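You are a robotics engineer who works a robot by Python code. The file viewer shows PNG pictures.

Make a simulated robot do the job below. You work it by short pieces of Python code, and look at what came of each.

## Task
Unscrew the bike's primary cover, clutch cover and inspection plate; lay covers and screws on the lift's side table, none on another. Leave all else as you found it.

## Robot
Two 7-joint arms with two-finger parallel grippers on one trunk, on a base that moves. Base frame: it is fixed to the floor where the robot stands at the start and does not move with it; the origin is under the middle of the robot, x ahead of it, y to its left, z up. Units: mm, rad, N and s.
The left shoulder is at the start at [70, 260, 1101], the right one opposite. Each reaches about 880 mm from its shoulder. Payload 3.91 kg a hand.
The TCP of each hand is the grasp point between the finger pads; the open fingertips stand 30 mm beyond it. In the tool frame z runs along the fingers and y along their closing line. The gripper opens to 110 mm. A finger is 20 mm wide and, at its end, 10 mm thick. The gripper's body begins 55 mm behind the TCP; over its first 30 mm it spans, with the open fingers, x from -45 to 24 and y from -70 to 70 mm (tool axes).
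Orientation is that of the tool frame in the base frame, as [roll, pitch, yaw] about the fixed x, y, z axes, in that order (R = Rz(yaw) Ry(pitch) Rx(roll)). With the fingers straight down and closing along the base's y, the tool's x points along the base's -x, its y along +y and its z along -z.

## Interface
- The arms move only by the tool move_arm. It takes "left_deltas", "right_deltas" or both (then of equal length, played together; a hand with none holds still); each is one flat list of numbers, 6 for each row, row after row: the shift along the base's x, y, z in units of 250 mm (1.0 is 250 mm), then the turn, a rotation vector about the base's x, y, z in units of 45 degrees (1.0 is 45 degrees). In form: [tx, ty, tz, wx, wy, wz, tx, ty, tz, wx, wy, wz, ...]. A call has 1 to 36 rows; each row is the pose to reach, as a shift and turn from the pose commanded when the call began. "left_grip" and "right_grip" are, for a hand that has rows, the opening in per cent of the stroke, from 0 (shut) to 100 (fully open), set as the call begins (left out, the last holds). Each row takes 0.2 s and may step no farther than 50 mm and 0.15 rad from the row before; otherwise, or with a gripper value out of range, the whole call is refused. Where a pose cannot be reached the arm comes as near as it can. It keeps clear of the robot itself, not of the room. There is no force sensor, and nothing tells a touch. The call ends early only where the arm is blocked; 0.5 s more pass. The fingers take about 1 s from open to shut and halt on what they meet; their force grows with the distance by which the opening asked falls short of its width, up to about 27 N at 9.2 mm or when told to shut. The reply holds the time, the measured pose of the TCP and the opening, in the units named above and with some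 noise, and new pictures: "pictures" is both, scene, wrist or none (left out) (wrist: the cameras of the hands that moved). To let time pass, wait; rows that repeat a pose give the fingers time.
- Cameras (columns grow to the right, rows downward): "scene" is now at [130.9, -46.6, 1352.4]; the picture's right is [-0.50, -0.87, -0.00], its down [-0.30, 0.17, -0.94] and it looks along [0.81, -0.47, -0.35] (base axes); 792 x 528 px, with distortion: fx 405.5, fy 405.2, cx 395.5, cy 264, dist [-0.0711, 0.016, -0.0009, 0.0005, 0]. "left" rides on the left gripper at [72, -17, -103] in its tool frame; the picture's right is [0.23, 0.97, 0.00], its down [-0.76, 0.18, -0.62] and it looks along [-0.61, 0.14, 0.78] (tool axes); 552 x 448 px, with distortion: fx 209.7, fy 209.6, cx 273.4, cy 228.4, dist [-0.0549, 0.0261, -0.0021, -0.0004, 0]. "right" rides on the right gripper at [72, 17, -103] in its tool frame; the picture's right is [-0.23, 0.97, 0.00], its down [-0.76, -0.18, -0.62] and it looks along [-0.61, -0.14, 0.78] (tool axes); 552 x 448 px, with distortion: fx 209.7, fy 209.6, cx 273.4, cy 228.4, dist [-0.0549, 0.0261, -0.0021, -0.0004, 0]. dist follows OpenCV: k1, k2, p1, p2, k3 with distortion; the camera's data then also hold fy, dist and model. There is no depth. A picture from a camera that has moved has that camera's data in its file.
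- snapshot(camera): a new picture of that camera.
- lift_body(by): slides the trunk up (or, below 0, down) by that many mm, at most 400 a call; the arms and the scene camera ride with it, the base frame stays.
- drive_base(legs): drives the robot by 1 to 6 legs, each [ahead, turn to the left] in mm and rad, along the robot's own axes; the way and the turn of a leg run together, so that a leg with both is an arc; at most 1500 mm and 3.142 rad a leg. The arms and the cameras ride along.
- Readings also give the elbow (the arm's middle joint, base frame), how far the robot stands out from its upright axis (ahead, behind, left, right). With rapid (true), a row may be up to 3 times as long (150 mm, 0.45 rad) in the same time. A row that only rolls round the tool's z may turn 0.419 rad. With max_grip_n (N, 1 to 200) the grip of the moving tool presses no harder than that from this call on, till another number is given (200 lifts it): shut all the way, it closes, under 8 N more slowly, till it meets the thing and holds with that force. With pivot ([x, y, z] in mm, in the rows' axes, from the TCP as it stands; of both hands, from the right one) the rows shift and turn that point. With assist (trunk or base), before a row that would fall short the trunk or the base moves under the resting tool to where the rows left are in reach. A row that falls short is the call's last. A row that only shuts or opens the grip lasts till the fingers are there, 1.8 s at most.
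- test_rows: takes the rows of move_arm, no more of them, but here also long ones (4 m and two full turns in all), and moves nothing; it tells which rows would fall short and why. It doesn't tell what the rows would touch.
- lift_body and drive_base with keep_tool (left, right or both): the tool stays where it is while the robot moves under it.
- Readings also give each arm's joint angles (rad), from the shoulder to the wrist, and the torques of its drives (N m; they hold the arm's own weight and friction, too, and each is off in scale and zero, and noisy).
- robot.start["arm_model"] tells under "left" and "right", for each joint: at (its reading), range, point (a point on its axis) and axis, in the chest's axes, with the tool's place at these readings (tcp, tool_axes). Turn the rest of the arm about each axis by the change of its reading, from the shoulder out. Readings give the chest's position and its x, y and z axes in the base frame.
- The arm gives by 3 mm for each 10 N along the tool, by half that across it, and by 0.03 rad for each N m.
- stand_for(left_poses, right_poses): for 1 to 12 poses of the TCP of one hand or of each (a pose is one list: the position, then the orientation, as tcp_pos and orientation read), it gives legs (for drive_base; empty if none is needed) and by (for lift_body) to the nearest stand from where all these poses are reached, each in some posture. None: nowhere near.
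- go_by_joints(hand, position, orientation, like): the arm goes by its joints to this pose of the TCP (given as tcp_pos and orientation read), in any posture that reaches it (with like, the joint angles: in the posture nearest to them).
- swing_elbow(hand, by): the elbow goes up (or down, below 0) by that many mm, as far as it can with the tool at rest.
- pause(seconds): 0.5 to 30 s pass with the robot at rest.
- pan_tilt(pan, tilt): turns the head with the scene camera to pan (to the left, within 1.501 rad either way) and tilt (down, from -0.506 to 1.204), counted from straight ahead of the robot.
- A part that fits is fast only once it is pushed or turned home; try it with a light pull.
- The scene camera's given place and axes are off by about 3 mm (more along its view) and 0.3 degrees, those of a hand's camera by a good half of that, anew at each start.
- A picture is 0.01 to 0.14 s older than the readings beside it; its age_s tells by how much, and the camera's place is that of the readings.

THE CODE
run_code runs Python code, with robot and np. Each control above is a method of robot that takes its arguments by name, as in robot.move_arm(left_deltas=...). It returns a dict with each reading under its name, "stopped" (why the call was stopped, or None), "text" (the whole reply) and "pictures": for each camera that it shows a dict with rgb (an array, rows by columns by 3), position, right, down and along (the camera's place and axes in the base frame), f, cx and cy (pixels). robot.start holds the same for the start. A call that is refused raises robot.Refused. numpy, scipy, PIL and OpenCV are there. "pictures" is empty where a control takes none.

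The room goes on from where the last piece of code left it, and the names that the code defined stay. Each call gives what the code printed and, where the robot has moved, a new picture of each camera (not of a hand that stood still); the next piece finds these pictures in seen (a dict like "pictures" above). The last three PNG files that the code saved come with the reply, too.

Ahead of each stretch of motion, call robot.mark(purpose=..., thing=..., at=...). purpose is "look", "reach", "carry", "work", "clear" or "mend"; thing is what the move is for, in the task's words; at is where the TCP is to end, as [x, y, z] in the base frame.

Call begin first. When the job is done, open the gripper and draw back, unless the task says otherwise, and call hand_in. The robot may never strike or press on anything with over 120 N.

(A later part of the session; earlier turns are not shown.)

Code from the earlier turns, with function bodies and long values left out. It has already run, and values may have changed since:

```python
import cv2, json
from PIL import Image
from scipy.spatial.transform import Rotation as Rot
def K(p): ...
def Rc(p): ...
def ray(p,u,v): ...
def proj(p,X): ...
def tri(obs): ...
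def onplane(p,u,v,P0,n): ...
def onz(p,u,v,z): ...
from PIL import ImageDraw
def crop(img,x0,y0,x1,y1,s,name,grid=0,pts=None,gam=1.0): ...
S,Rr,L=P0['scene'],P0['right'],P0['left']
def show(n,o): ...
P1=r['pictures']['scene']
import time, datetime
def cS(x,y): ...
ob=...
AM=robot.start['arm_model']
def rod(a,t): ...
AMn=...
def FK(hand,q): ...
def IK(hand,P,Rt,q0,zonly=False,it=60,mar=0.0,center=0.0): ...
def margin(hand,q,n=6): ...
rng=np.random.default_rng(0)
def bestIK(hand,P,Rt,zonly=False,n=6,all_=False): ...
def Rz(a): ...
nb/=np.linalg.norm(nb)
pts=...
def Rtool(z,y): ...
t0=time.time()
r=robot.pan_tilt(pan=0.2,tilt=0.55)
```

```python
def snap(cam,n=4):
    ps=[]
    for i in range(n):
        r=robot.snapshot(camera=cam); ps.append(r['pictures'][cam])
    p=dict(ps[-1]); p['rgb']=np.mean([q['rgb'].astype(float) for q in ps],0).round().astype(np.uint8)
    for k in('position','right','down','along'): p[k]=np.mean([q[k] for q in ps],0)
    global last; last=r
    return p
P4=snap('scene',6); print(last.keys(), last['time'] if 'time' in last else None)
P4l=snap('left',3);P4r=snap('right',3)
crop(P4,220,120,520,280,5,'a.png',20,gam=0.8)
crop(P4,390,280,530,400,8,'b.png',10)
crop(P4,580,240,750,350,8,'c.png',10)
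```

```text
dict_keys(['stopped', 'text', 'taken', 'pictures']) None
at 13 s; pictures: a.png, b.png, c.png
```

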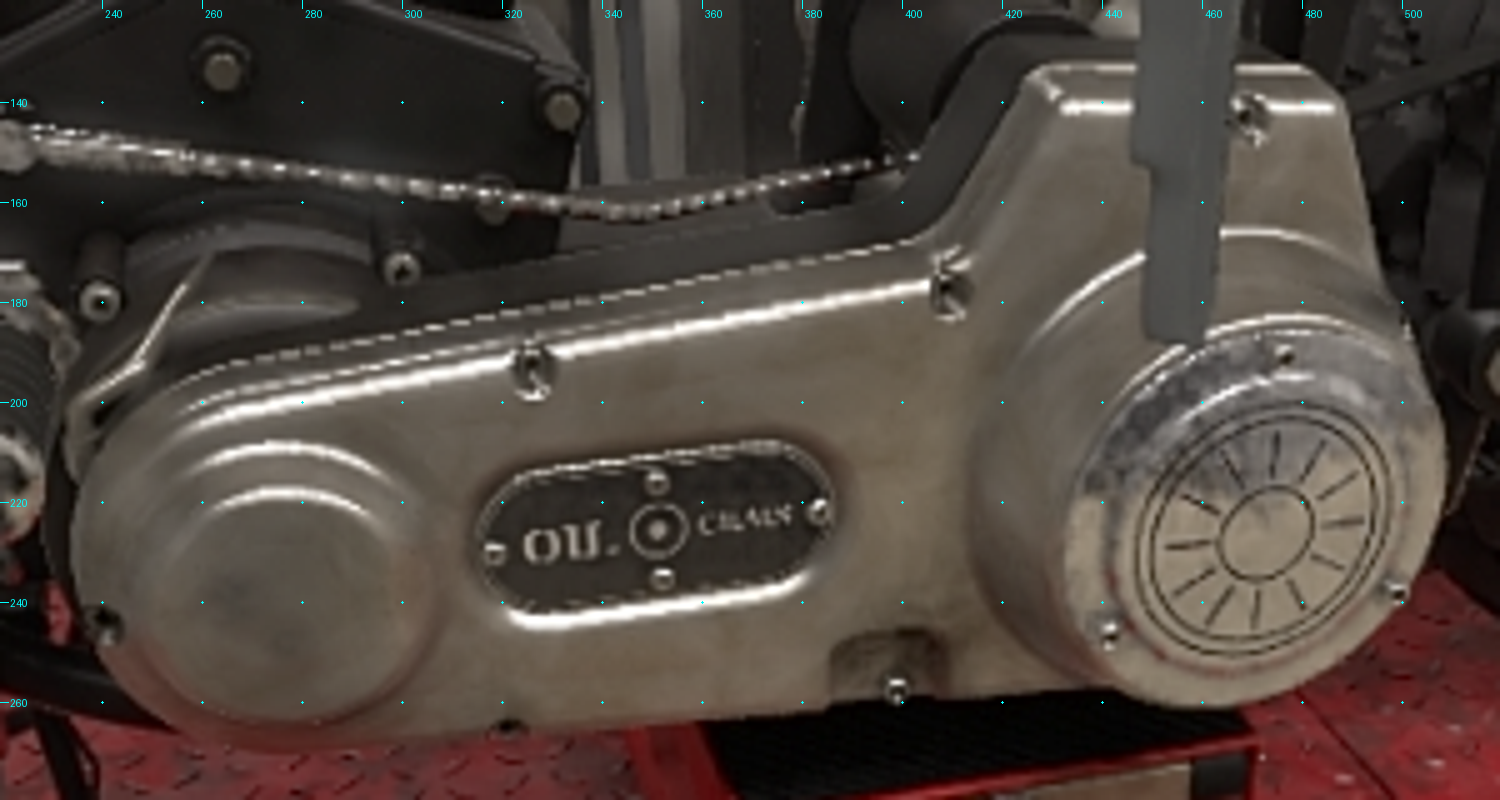

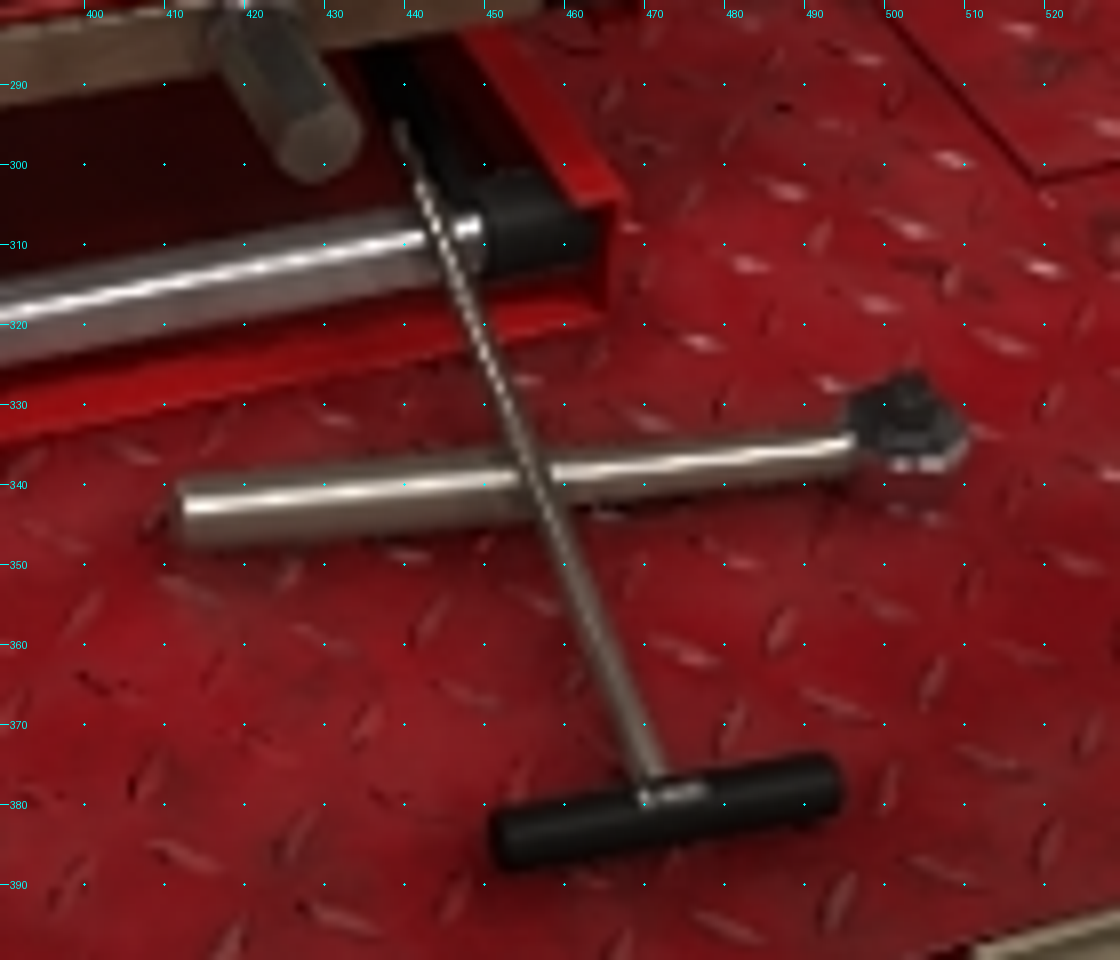

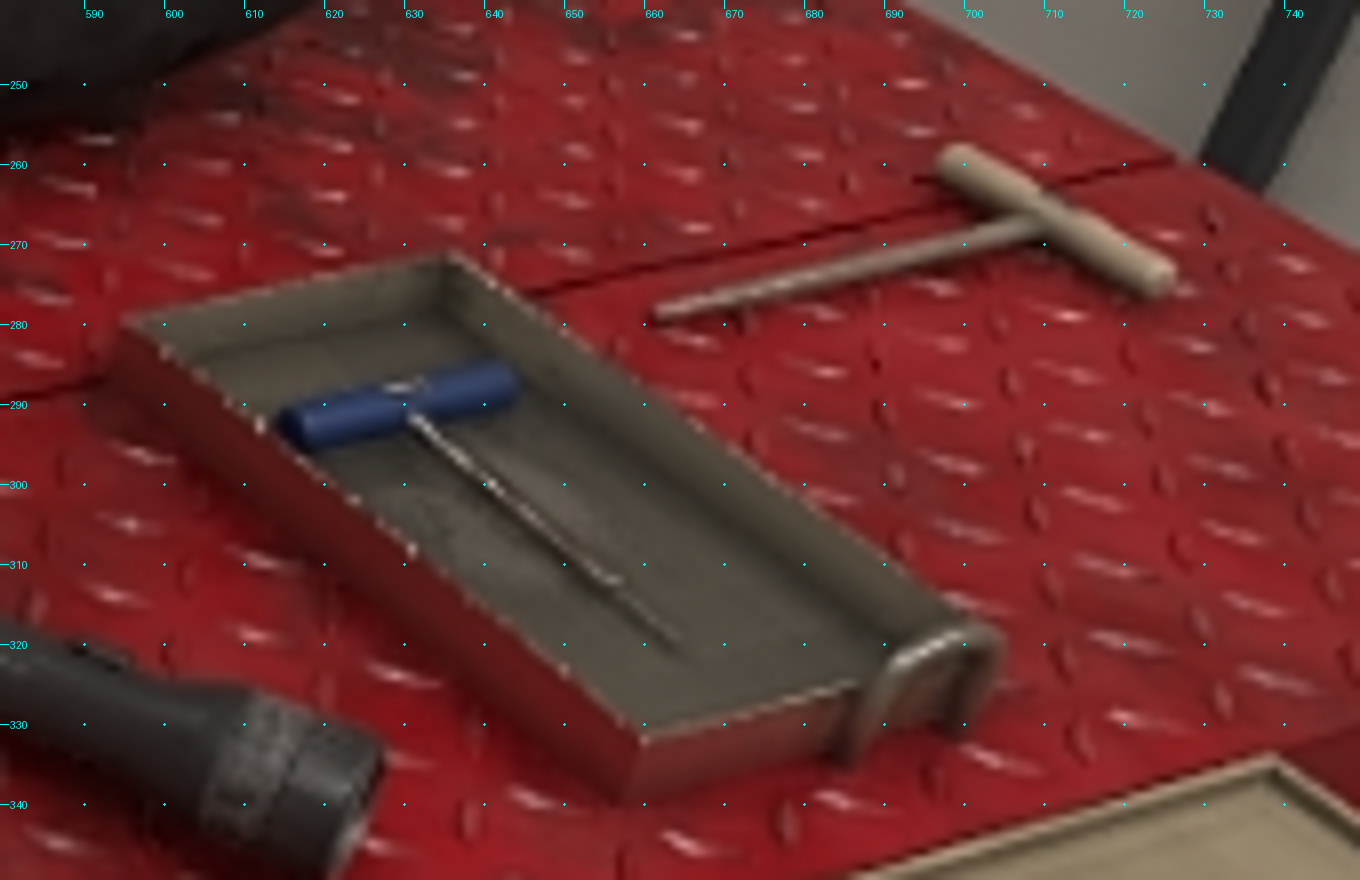

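```python
def c4(x,y): return (220+x/5-.5,120+y/5-.5)
add={'topmid':(532,365),'plL':(495,551),'plR':(820,512),'plT':(657,482),'plB':(663,579),'botmid':(897,689),'botfront':(510,725),'front':(103,625),'topcorner':(948,288),'toprear':(1246,116),'dT':(1286,356),'dL':(1109,634),'dR':(1399,593)}
SC={}
for k,(x,y) in add.items(): SC[k]=show(k,ob[k]+[(P4,*c4(x,y))])
KH=show('T center',[(S,477.5,387),(P4,473,381),(P1,243,271),(P4l,257,185.5)])
KL=show('T endL',[(S,463,394),(P4,452,385),(P1,232,281),(L,77,153.5)])
KR=show('T endR',[(S,492,381.5),(P4,494,377),(P1,255,261),(L,40,146.5)])
KT=show('T tip',[(S,427.5,334.5),(P4,439.3,294.5),(L,77,216)])
show('tc1',[(S,510.5,393),(P1,276.5,264),(P4,510.5,398.5),(P4r,427,175)])
show('tc2',[(S,632,321),(P1,367,166.5),(P4,738.5,334)])
show('blue c',[(S,552.5,305),(P1,296,171),(P4,629.5,290)])
for u,v in [(427,175),(157,172),(350,-5)]: print(onz(P4r,u,v,745))
ST=dict(r)
def upd(r):
    global ST
    ST=r; return r
def pose(h): return np.array(ST[h+'_tcp_pos'],float),Rot.from_euler('xyz',ST[h+'_orientation']).as_matrix()
def qof(h): return np.array(ST[h+'_joint angles'])
def chest(): return np.array(ST['chest position'],float),np.array(ST['chest axes']).T
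def toC(P,R,dz=0):
    o,A=chest();return A.T@(np.array(P,float)-o-np.array([0,0,dz])),A.T@R
def eul(R): return [float(x) for x in Rot.from_matrix(R).as_euler('xyz')]
UP=np.array([0,0,1.]);tb=np.cross(UP,nb)
Rcu=np.array([UP,np.cross(nb,UP),nb]).T # camera up
for P in ([765,-660,1000],[835,-430,985],[630,-630,1080],[650,-440,1008]):
    Pc,R_=toC(P,Rcu,-80)
    for m,q in sorted(bestIK('right',Pc,R_,n=8,all_=True),key=lambda t:-t[0])[:3]:
        print(P,round(m,2),q.round(2),(chest()[1]@FK('right',q)[2][3]+chest()[0]-[0,0,80]).round())
```

```text
topmid [ 871.5 -370.1 1081. ] [0.62, 1.14, 1.86, 0.34]
plL [ 867.7 -351.7 1014.7] [0.78, 0.93, 1.12, 0.39]
plR [ 878.5 -469.1 1015.3] [0.99, 1.26, 1.28, 1.04]
plT [ 872.  -410.3 1034.3] [1.63, 0.39, 1.58, 0.39]
plB [ 871.9 -410.4  996.5] [1.28, 1.33, 1.72, 0.77]
botmid [ 891.2 -500.5  929.7] [1.15, 1.22, 1.66, 1.14]
botfront [ 874.2 -350.2  939.2] [1.3, 1.06, 1.68, 0.52]
front [ 859.8 -216.2 1004.6] [0.49, 0.79, 1.02]
topcorner [ 882.  -516.2 1094. ] [0.46, 1.01, 0.92]
toprear [ 888.1 -622.6 1148.7] [0.3, 0.24, 0.06]
dT [ 839.1 -625.7 1080.2] [0.86, 0.8, 1.64]
dL [ 825.1 -563.3  984.3] [1.91, 1.16, 1.17, 1.68]
dR [ 846.2 -684.3  978.4] [2.04, 1.35, 1.6]
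T center [ 723.4 -615.3  736.1] [2.92, 1.34, 0.66, 3.7]
T endL [ 717.8 -568.4  739.5] [3.65, 1.36, 2.76, 3.12]
T endR [ 715.  -651.8  745.9] [1.29, 1.27, 2.33, 1.97]
T tip [ 921.1 -598.8  792.9] [4.17, 8.74, 4.61]
tc1 [ 670.6 -673.2  728.7] [4.31, 3.31, 3.85, 9.66]
tc2 [  717.4 -1241.9   747.9] [1.31, 1.51, 0.73]
blue c [  911.1 -1097.4   756.5] [1.56, 1.24, 0.88]
[ 644.717 -682.963  745.   ]
[  196.915 -1297.902   745.   ]
[ 193.729 -728.058  745.   ]
[765, -660, 1000] 0.85 [ 1.56  0.45 -1.64  1.56  0.08 -0.62 -1.58] [ 324. -859. 1017.]
[765, -660, 1000] 0.84 [ 1.39  0.44 -1.35  1.56 -0.02 -0.62 -1.78] [ 322. -854.  964.]
[765, -660, 1000] 0.83 [ 1.35  0.43 -1.29  1.56 -0.04 -0.62 -1.82] [ 322. -852.  953.]
[835, -430, 985] 0.27 [ 1.48 -0.13 -1.58  1.12  0.11 -0.76 -1.68] [ 421. -663.  990.]
[835, -430, 985] 0.27 [ 1.48 -0.13 -1.58  1.12  0.11 -0.76 -1.68] [ 421. -663.  990.]
[835, -430, 985] 0.27 [ 1.47 -0.13 -1.55  1.12  0.12 -0.76 -1.72] [ 421. -662.  984.]
[630, -630, 1080] 0.42 [ 1.44  0.57 -1.08  2.09 -0.59 -0.97 -1.37] [ 286. -892.  995.]
[630, -630, 1080] 0.42 [ 1.45  0.58 -1.09  2.09 -0.58 -0.97 -1.36] [ 286. -893.  997.]
[630, -630, 1080] 0.42 [ 1.45  0.58 -1.09  2.09 -0.58 -0.97 -1.36] [ 285. -893.  998.]
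[650, -440, 1008] 0.54 [ 1.6   0.13 -1.69  1.97  0.19 -1.35 -1.65] [ 392. -760. 1030.]
[650, -440, 1008] 0.53 [ 1.65  0.13 -1.7   1.97  0.01 -1.35 -1.44] [ 391. -759. 1049.]
[650, -440, 1008] 0.53 [ 1.69  0.12 -1.7   1.97 -0.14 -1.35 -1.26] [ 391. -756. 1064.]
at 13 s; pictures: none, as the robot has not moved
```

```python
from scipy.spatial.transform import Slerp
CMD={}
def cmd(h):
    p,R=pose(h)
    if h in CMD and CMD[h] is not None: return CMD[h]
    return p,R
def resync(*hs):
    for h in (hs or ('left','right')): CMD[h]=None
def path(h,wps,step=40,rstep=0.13,nmin=1,n=None,ease=True):
    P,R=cmd(h);Ps=[P]+[np.array(w[0],float) for w in wps];Rs=[R]
    for w in wps: Rs.append(w[1] if w[1] is not None else Rs[-1])
    seg=[max(np.linalg.norm(Ps[i+1]-Ps[i])/step,Rot.from_matrix(Rs[i+1]@Rs[i].T).magnitude()/rstep,1e-6) for i in range(len(wps))]
    s=np.r_[0,np.cumsum(seg)]
    N=n or max(nmin,int(np.ceil(s[-1]*(1.12 if ease else 1))))
    u=np.arange(1,N+1)/N
    if ease: u=u-0.11*np.sin(2*np.pi*u)/(2*np.pi)
    u=np.clip(u*s[-1],0,s[-1])
    sl=Slerp(s,Rot.from_matrix(Rs));Pa=np.array(Ps)
    return [(np.array([np.interp(x,s,Pa[:,k]) for k in range(3)]),sl(x).as_matrix()) for x in u]
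def torows(h,ps):
    P,R=cmd(h);out=[]
    for p,r_ in ps: out+=list((p-P)/250)+list(Rot.from_matrix(r_@R.T).as_rotvec()/(np.pi/4))
    return [float(x) for x in out]
def rep(hs):
    for h in hs:
        p,R=pose(h);c=cmd(h)
        print(h,'t',ST['time'],'pos',p,'err',(p-c[0]).round(1),'rot err',Rot.from_matrix(R@c[1].T).as_rotvec().round(3),'w',ST[h+'_gripper_width'],'q',qof(h).round(2))
def move(left=None,right=None,lg=None,rg=None,test=False,quiet=False,extra={},**kw):
    w={h:x for h,x in(('left',left),('right',right)) if x is not None}
    ps={h:path(h,x,**kw) for h,x in w.items()}
    N=max(len(x) for x in ps.values())
    k2=dict(kw);k2['n']=N
    ps={h:path(h,x,**k2) for h,x in w.items()}
    return play(ps,lg,rg,test,quiet,extra)
def play(ps,lg=None,rg=None,test=False,quiet=False,extra={}):
    a={h+'_deltas':torows(h,x) for h,x in ps.items()}
    if test:
        r=robot.test_rows(**a);print(r['text']);return r
    if lg is not None:a['left_grip']=float(np.clip(lg/1.1,0,100))
    if rg is not None:a['right_grip']=float(np.clip(rg/1.1,0,100))
    r=upd(robot.move_arm(**a,**extra))
    for h in ps: CMD[h]=ps[h][-1]
    if r['stopped']:
        print('STOPPED',r['stopped']);print(r['text'][:400])
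    if not quiet or r['stopped']: rep(ps)
    if r['stopped']: resync(*ps)
    return r
def gj(h,P,R,like=None):
    a=dict(hand=h,position=[float(x) for x in P],orientation=eul(R))
    if like is not None:a['like']=[float(x) for x in like]
    r=upd(robot.go_by_joints(**a));CMD[h]=(np.array(P,float),R)
    if r['stopped']: print('STOPPED',r['stopped'],r['text'][:300])
    rep([h]);return r
robot.mark(purpose="look",thing="screws of the clutch cover and primary cover",at=[770,-680,1000])
upd(robot.lift_body(by=-80));resync()
gj('right',[690,-690,1010],Rcu,like=[1.5,0.5,-1.5,1.8,0,-0.7,-1.6])
print(ST['text'])
A1=snap('right');Image.fromarray(A1['rgb']).resize((1380,1120),Image.BICUBIC).save('a.png')
```

```text
code12:57: UserWarning: Gimbal lock detected. Setting third angle to zero since it is not possible to uniquely determine all angles.
  gj('right',[690,-690,1010],Rcu,like=[1.5,0.5,-1.5,1.8,0,-0.7,-1.6])
right t 19.5 pos [ 690.1 -693.  1010.3] err [ 0.1 -3.   0.3] rot err [-0.004 -0.003  0.   ] w 110.1 q [ 1.6   0.66 -1.66  1.86  0.08 -0.71 -1.57]
time: 19.5
left_tcp_pos: [495.3, -528.3, 1166.2]
left_orientation: [-3.141, 0.002, 2.754]
left_gripper_width: 109.8
left_joint angles: [2.805, -0.237, -2.41, 1.26, -0.538, 1.461, -2.916]
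left_joint torques: [12.93, 8.91, -1.54, -6.34, -0.14, -0.11, -0.03]
left_elbow: [332.9, -270.0, 1358.8]
right_tcp_pos: [690.1, -693.0, 1010.3]
right_orientation: [0.969, -1.566, 2.27]
right_gripper_width: 110.1
right_joint angles: [1.602, 0.66, -1.663, 1.855, 0.077, -0.709, -1.571]
right_joint torques: [23.2, 1.12, 9.19, 0.26, 2.53, 0.2, 0.02]
right_elbow: [264.5, -911.6, 1025.3]
trunk travel left (down, up): [-531.0, 409.0]
robot x, y, heading: [83.5, -327.9, -0.389]
stands out: [756.0, 284.0, 329.0, 536.0]
chest position: [82.2, -331.8, 1020.5]
chest axes: [[0.9255, -0.3788, -0.0001], [0.3788, 0.9255, 0.0002], [0.0001, -0.0002, 1.0]]
head pan, tilt: [0.202, 0.55]
at 19 s; pictures: scene, right, left, a.png
```

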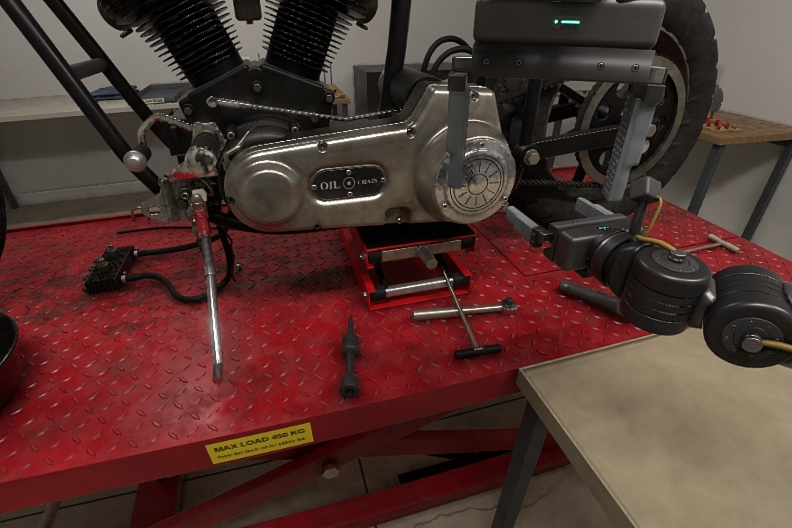

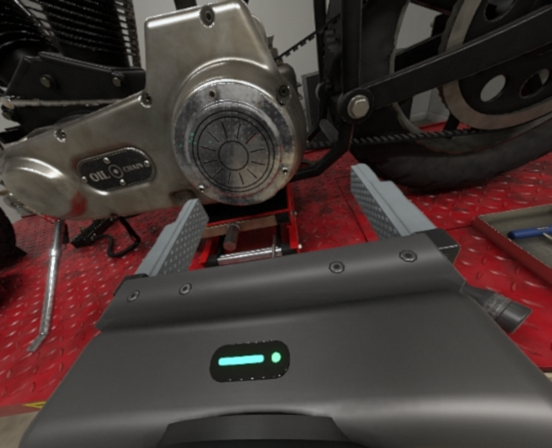

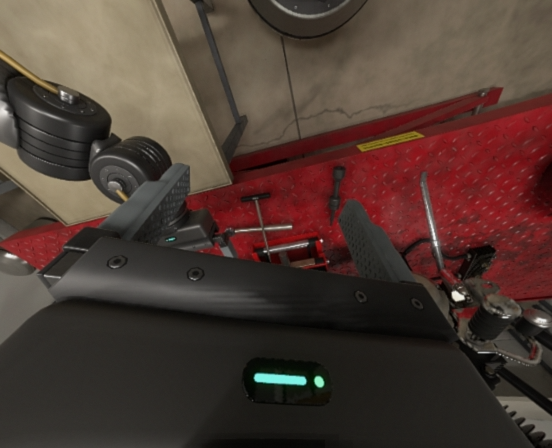

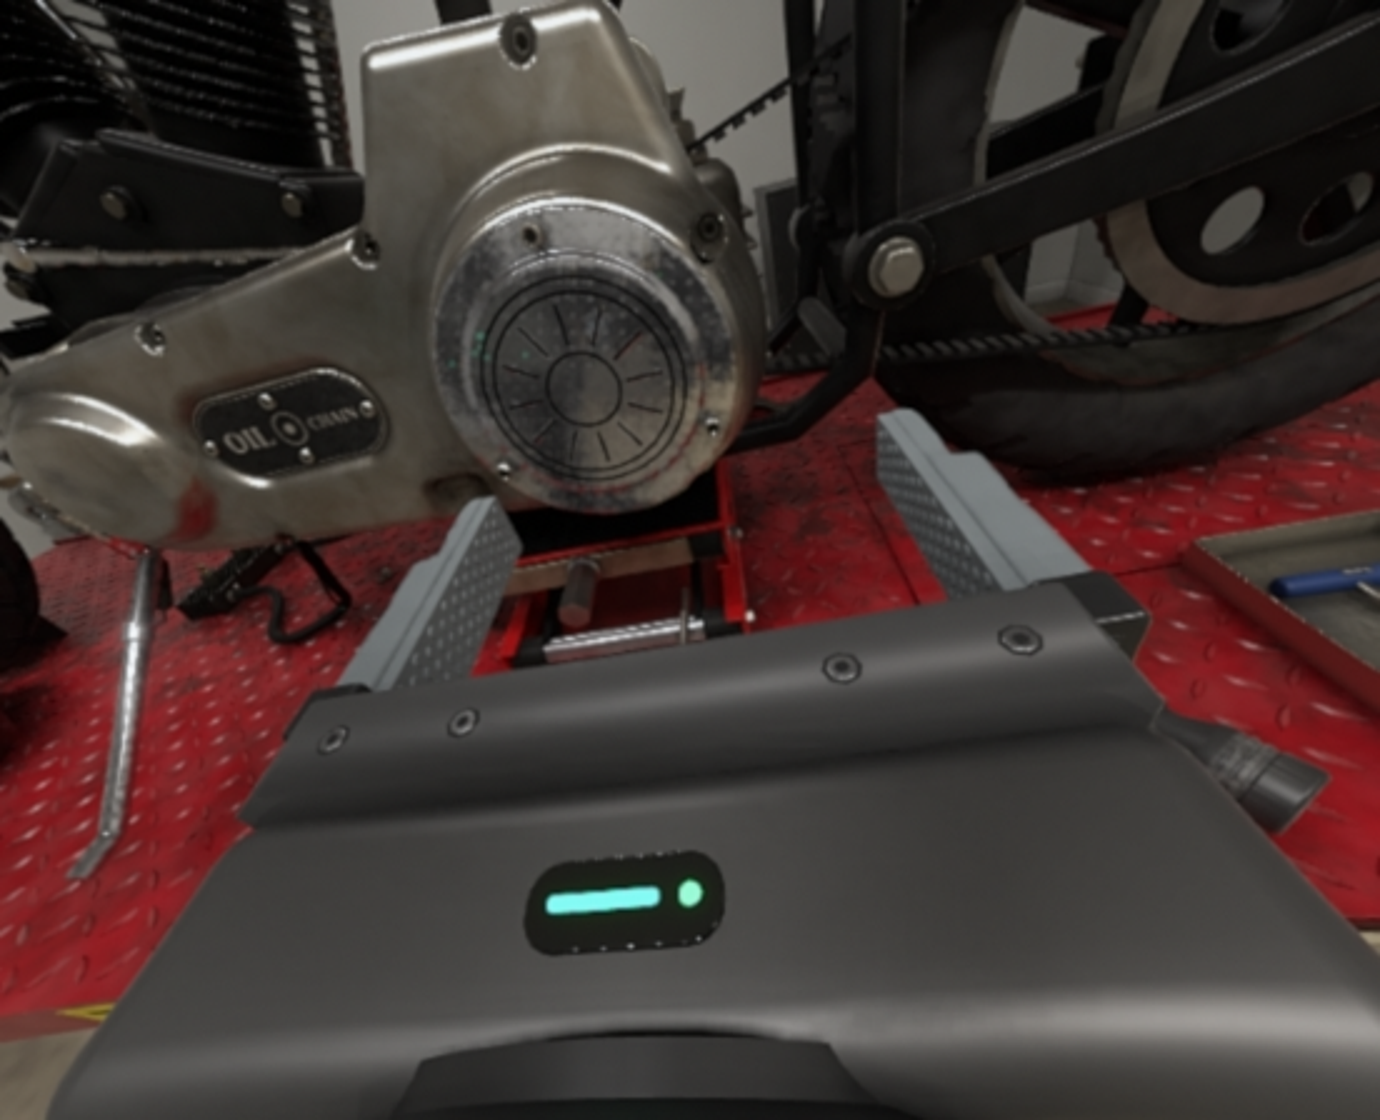

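```python
import warnings; warnings.filterwarnings('ignore')
P5=snap('scene',4)
move(right=[([768,-700,985],Rcu)])
A2=snap('right',6)
crop(A2,130,0,330,190,7,'a.png',10,gam=0.8)
crop(A1,160,0,320,220,6,'b.png',10,gam=0.8)
```

```text
right t 21.1 pos [ 768.  -699.2  984.4] err [ 0.   0.8 -0.6] rot err [-0.002 -0.002  0.   ] w 110.1 q [ 1.54  0.5  -1.66  1.51  0.12 -0.52 -1.59]
at 21 s; pictures: scene, right, a.png, b.png
```

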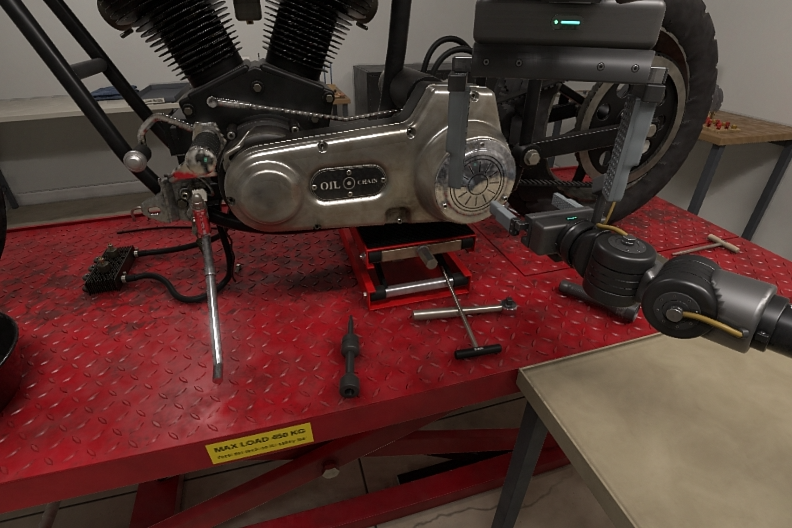

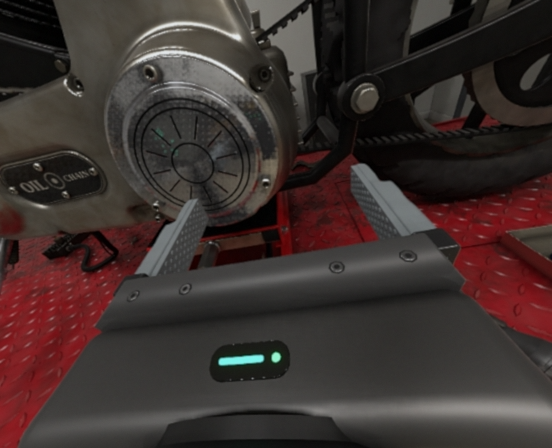

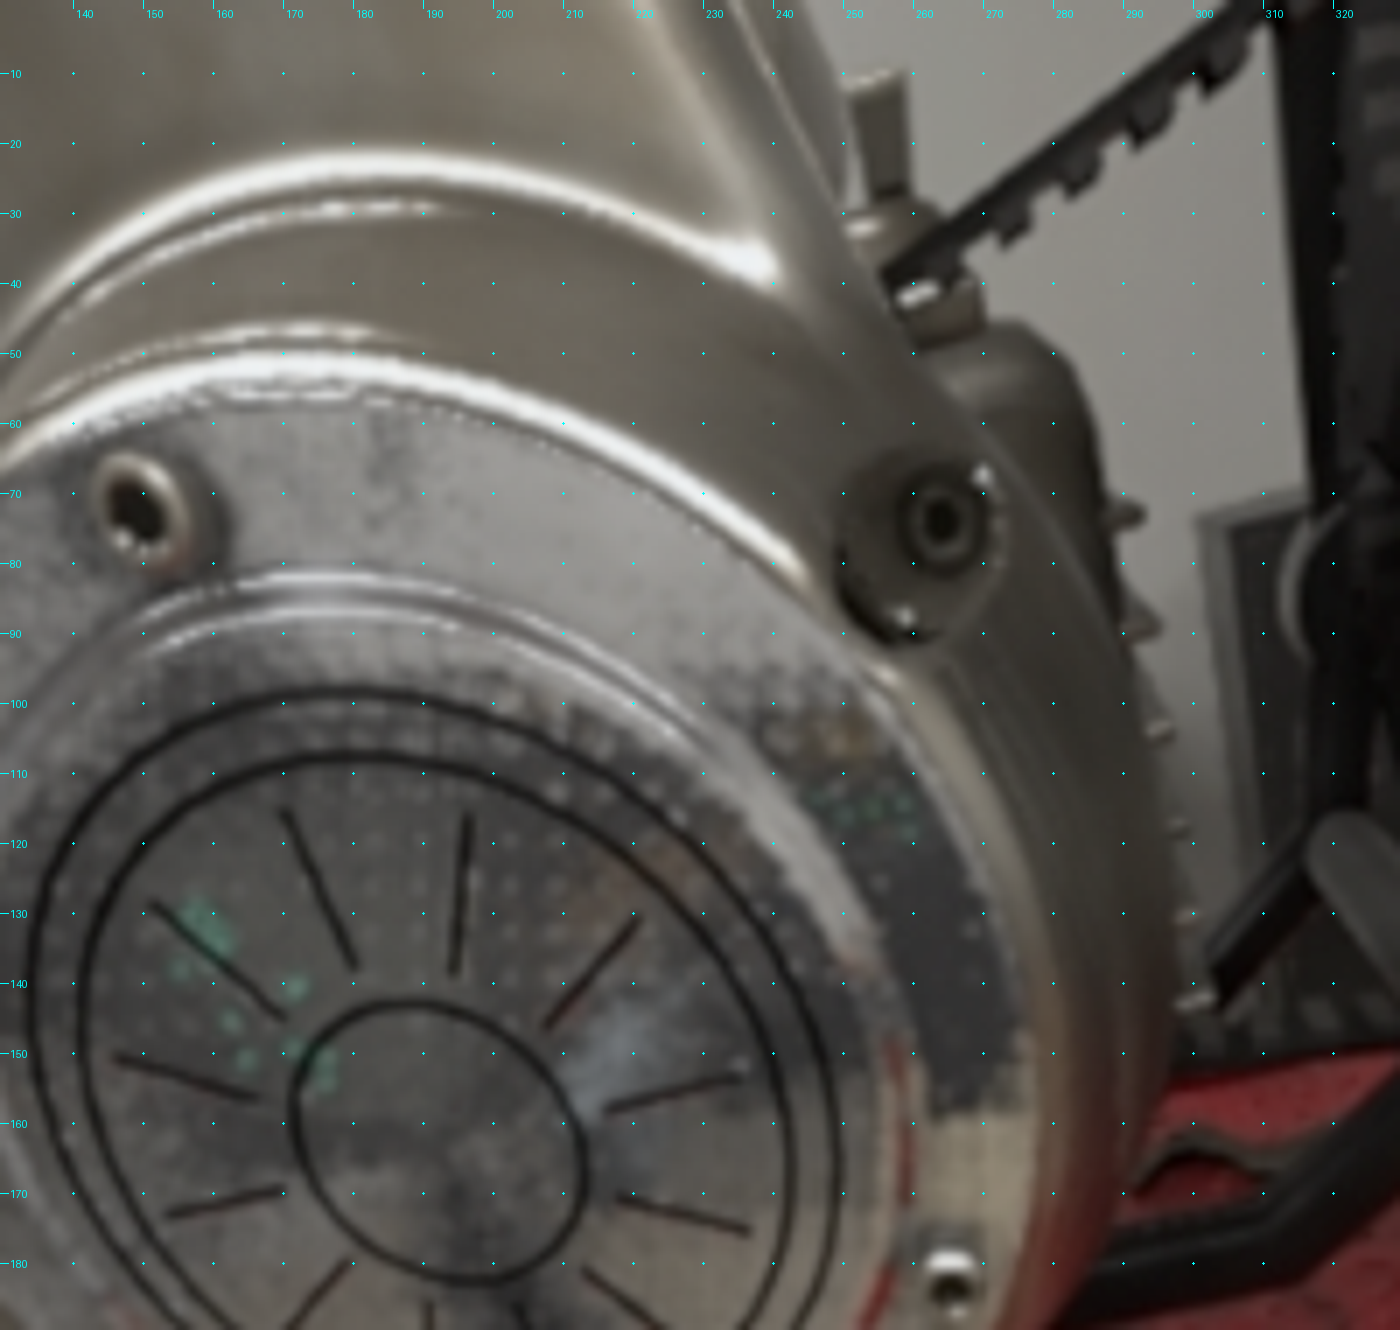

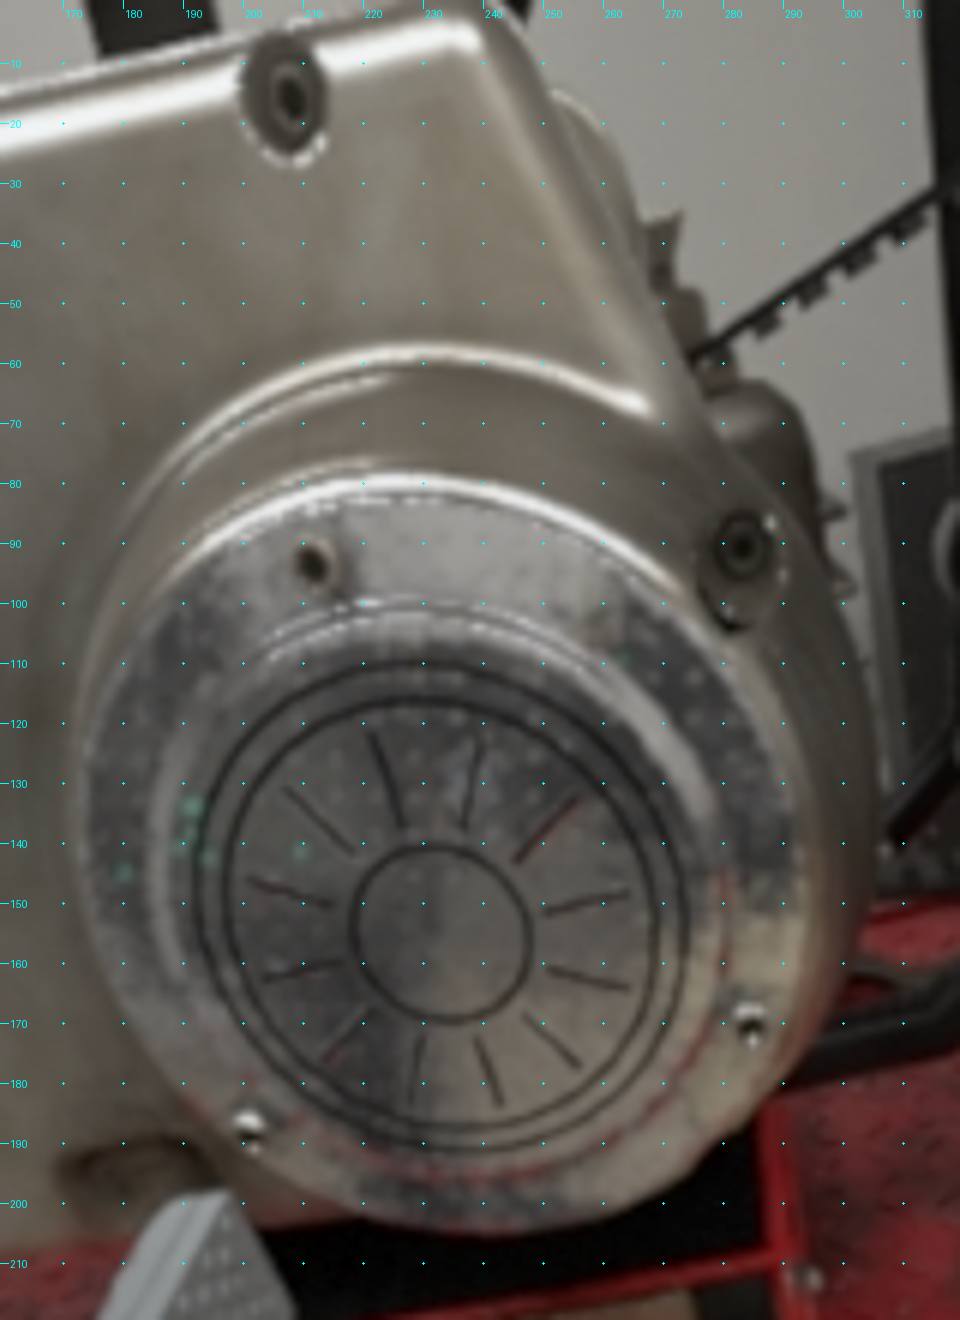

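```python
def rect(p,C,half,s,n=None,ex=None,ey=None,hy=None):
    n=nb if n is None else n
    if ex is None: ex=np.cross(n,UP);ex/=np.linalg.norm(ex); ey=np.cross(n,ex)
    hy=hy or half
    g=np.arange(-half*s,half*s+1)/s;g2=np.arange(-hy*s,hy*s+1)/s
    X=np.array(C)[None,None]+g[None,:,None]*ex+g2[:,None,None]*ey
    uv=fproj(p,X.reshape(-1,3)).reshape(len(g2),len(g),2).astype(np.float32)
    return cv2.remap(p['rgb'],uv[...,0],uv[...,1],cv2.INTER_CUBIC)
def fproj(p,X):
    c=(np.atleast_2d(X)-np.array(p['position']))@Rc(p);x=c[:,0]/c[:,2];y=c[:,1]/c[:,2]
    k1,k2,p1,p2,k3=p['dist'];r2=x*x+y*y;d=1+k1*r2+k2*r2*r2+k3*r2**3
    xd=x*d+2*p1*x*y+p2*(r2+2*x*x);yd=y*d+p1*(r2+2*y*y)+2*p2*x*y
    return np.c_[xd*p['f']+p['cx'],yd*p.get('fy',p['f'])+p['cy']]
def tile(ims,name,cols=4,labels=None,gam=0.75,s=None,cross=True):
    h,w=ims[0].shape[:2];rows=(len(ims)+cols-1)//cols
    T=Image.new('RGB',(w*min(cols,len(ims)),h*rows));d=ImageDraw.Draw(T)
    for i,a in enumerate(ims):
        x,y=(i%cols)*w,(i//cols)*h
        T.paste(Image.fromarray((255*(a/255.)**gam).astype(np.uint8)),(x,y))
        if labels: d.text((x+3,y+3),str(labels[i]),fill=(255,255,0))
        if s:
            for k in range(-int(w/2/s),int(w/2/s)+1):
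                l=10 if k%5==0 else 4
                d.line([x+w//2+k*s,y+h-l,x+w//2+k*s,y+h],fill=(0,255,255))
            for k in range(-int(h/2/s),int(h/2/s)+1):
                l=10 if k%5==0 else 4
                d.line([x,y+h//2+k*s,x+l,y+h//2+k*s],fill=(0,255,255))
        if cross:
            cx,cy=x+w//2,y+h//2
            d.line([cx-4,cy,cx+4,cy],fill=(0,255,0));d.line([cx,cy-4,cx,cy+4],fill=(0,255,0))
    T.save(name)
dT=show('dT',[(A1,211.5,93.5),(A2,148.8,72.5)])
dR=show('dR',[(A1,284.5,170.5),(A2,265.5,183.3)])
re=show('rear',[(A1,283.2,90.7),(A2,264,74)])
crop(A2,0,60,200,240,7,'b.png',10,gam=0.8)
crop(P5,300,80,520,230,7,'c.png',10,gam=0.8)
tile([rect(A2,dT,12,16),rect(A2,re,12,16),rect(A2,dR,12,16)],'a.png',s=16)
```

```text
dT [ 833.  -624.6 1074.1] [0.15, 0.15]
dR [ 840.3 -681.3  973.8] [0.29, 0.29]
rear [ 910.9 -691.4 1053.3] [0.07, 0.07]
at 21 s; pictures: b.png, c.png, a.png
```

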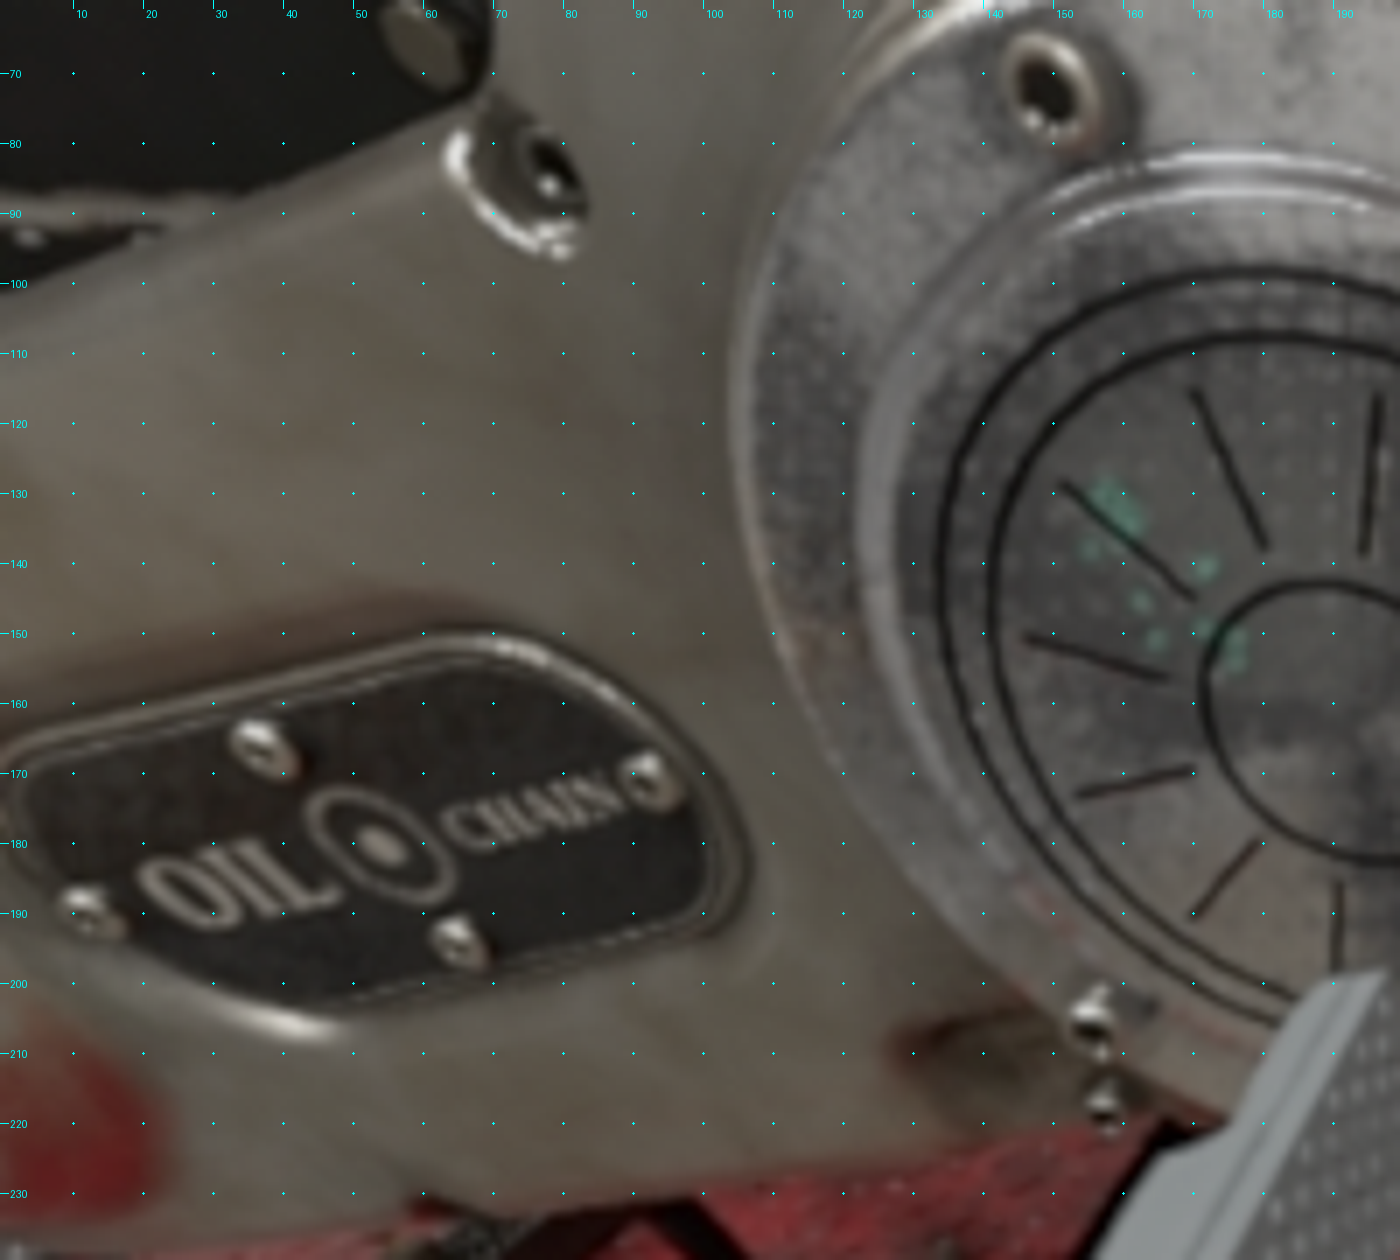

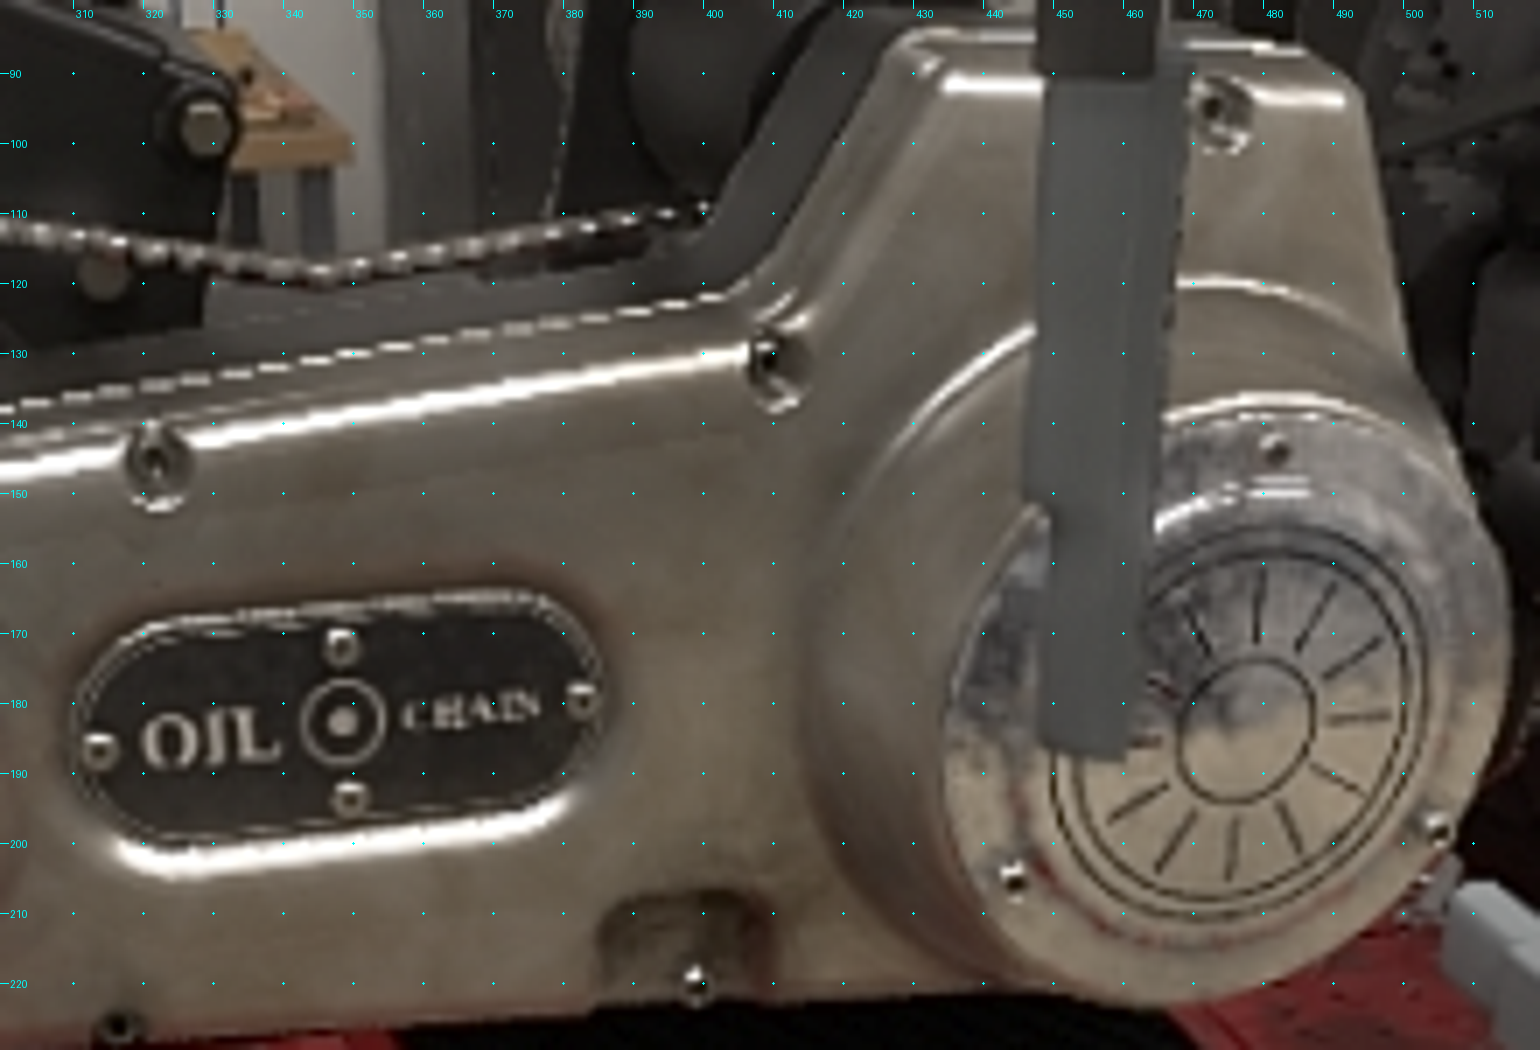

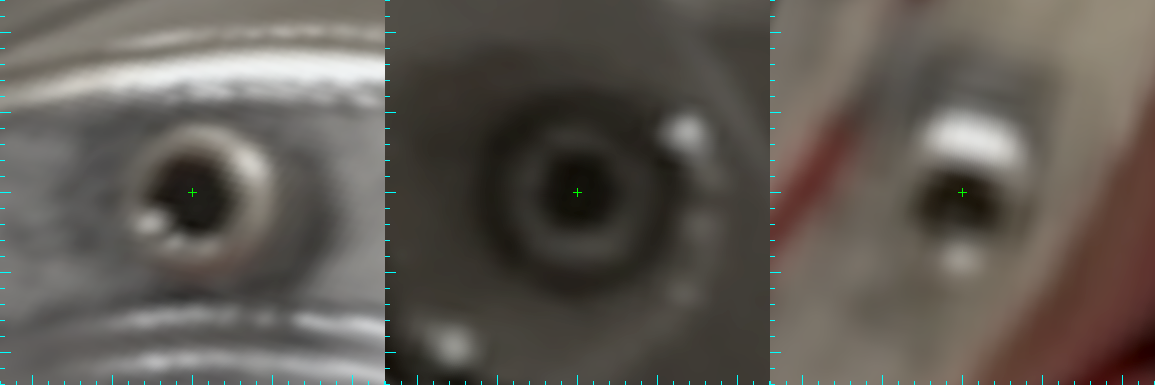

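```python
Lp=snap('left',4)
crop(P5,410,250,520,370,8,'a.png',10)
crop(Lp,215,180,325,280,9,'b.png',10)
crop(A1,215,215,315,275,10,'c.png',10)
d=np.array([925-720,-604+613,783-740.]);d/=np.linalg.norm(d)
for dz in (0,-80):
  for a,b in((0.15,0.25),(0.3,0.0),(0.3,0.25),(0.45,0.15),(0.3,0.4)):
    z=np.array([np.sin(a),-np.sin(b),-np.cos(a)]);z/=np.linalg.norm(z)
    for sg in (1,-1):
        R=Rtool(z,sg*np.cross(d,z))
        sol=sorted(bestIK('left',*toC(np.array([785,-610,753])-z*18,R,dz),n=6,all_=True),key=lambda t:-t[0])
        if sol: print(dz,a,b,R[:,0].round(2),round(sol[0][0],2),sol[0][1].round(2))
```

```text
0 0.15 0.25 [-0.99 -0.03 -0.14] 0.13 [ 1.26 -0.27 -0.04  0.45 -0.45 -1.44  1.12]
0 0.3 0.0 [-0.95 -0.04 -0.3 ] 0.04 [ 1.33 -0.36 -0.33  0.3  -0.07 -1.43  0.95]
0 0.3 0.25 [-0.96 -0.06 -0.28] 0.11 [ 1.07 -0.3  -0.18  0.81 -0.12 -1.52  0.89]
0 0.3 0.25 [0.96 0.06 0.28] 0.2 [ 1.29 -0.2  -0.37  0.47 -0.92 -1.22 -1.43]
0 0.45 0.15 [-0.9  -0.08 -0.42] 0.2 [ 1.19 -0.2  -0.47  0.69 -0.78 -1.37  1.68]
0 0.45 0.15 [0.9  0.08 0.42] 0.21 [ 1.3  -0.19 -0.65  0.54 -0.99 -1.17 -1.18]
0 0.3 0.4 [-0.96 -0.07 -0.27] 0.15 [ 1.05 -0.25 -0.07  0.85 -0.59 -1.44  1.24]
0 0.3 0.4 [0.96 0.07 0.27] 0.31 [ 1.55 -0.09 -1.57  0.56 -1.08 -0.07 -0.53]
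-80 0.15 0.25 [-0.99 -0.03 -0.14] 0.0 [ 1.58 -0.4   0.24  0.06  0.66 -1.3   0.1 ]
-80 0.3 0.0 [-0.95 -0.04 -0.3 ] 0.05 [ 1.42 -0.35 -0.26  0.37 -0.21 -1.58  1.04]
-80 0.3 0.0 [0.95 0.04 0.3 ] 0.05 [ 1.46 -0.35 -0.26  0.29 -0.32 -1.53 -1.99]
-80 0.3 0.25 [-0.96 -0.06 -0.28] 0.11 [ 1.23 -0.29 -0.06  0.75 -0.58 -1.62  1.28]
-80 0.3 0.25 [0.96 0.06 0.28] 0.14 [ 1.81 -0.27 -2.3   0.52 -0.95  0.58 -0.11]
-80 0.45 0.15 [-0.9  -0.08 -0.42] 0.12 [ 1.16 -0.28 -0.34  0.91 -0.18 -1.65  1.04]
-80 0.45 0.15 [0.9  0.08 0.42] 0.16 [ 1.32 -0.24 -0.32  0.65 -0.95 -1.5  -1.38]
-80 0.3 0.4 [-0.96 -0.07 -0.27] 0.15 [ 1.92 -0.12 -2.41  0.9  -0.58  0.49 -2.93]
-80 0.3 0.4 [0.96 0.07 0.27] 0.3 [ 1.73 -0.1  -1.75  0.61 -1.12  0.14 -0.38]
at 21 s; pictures: a.png, b.png, c.png
```

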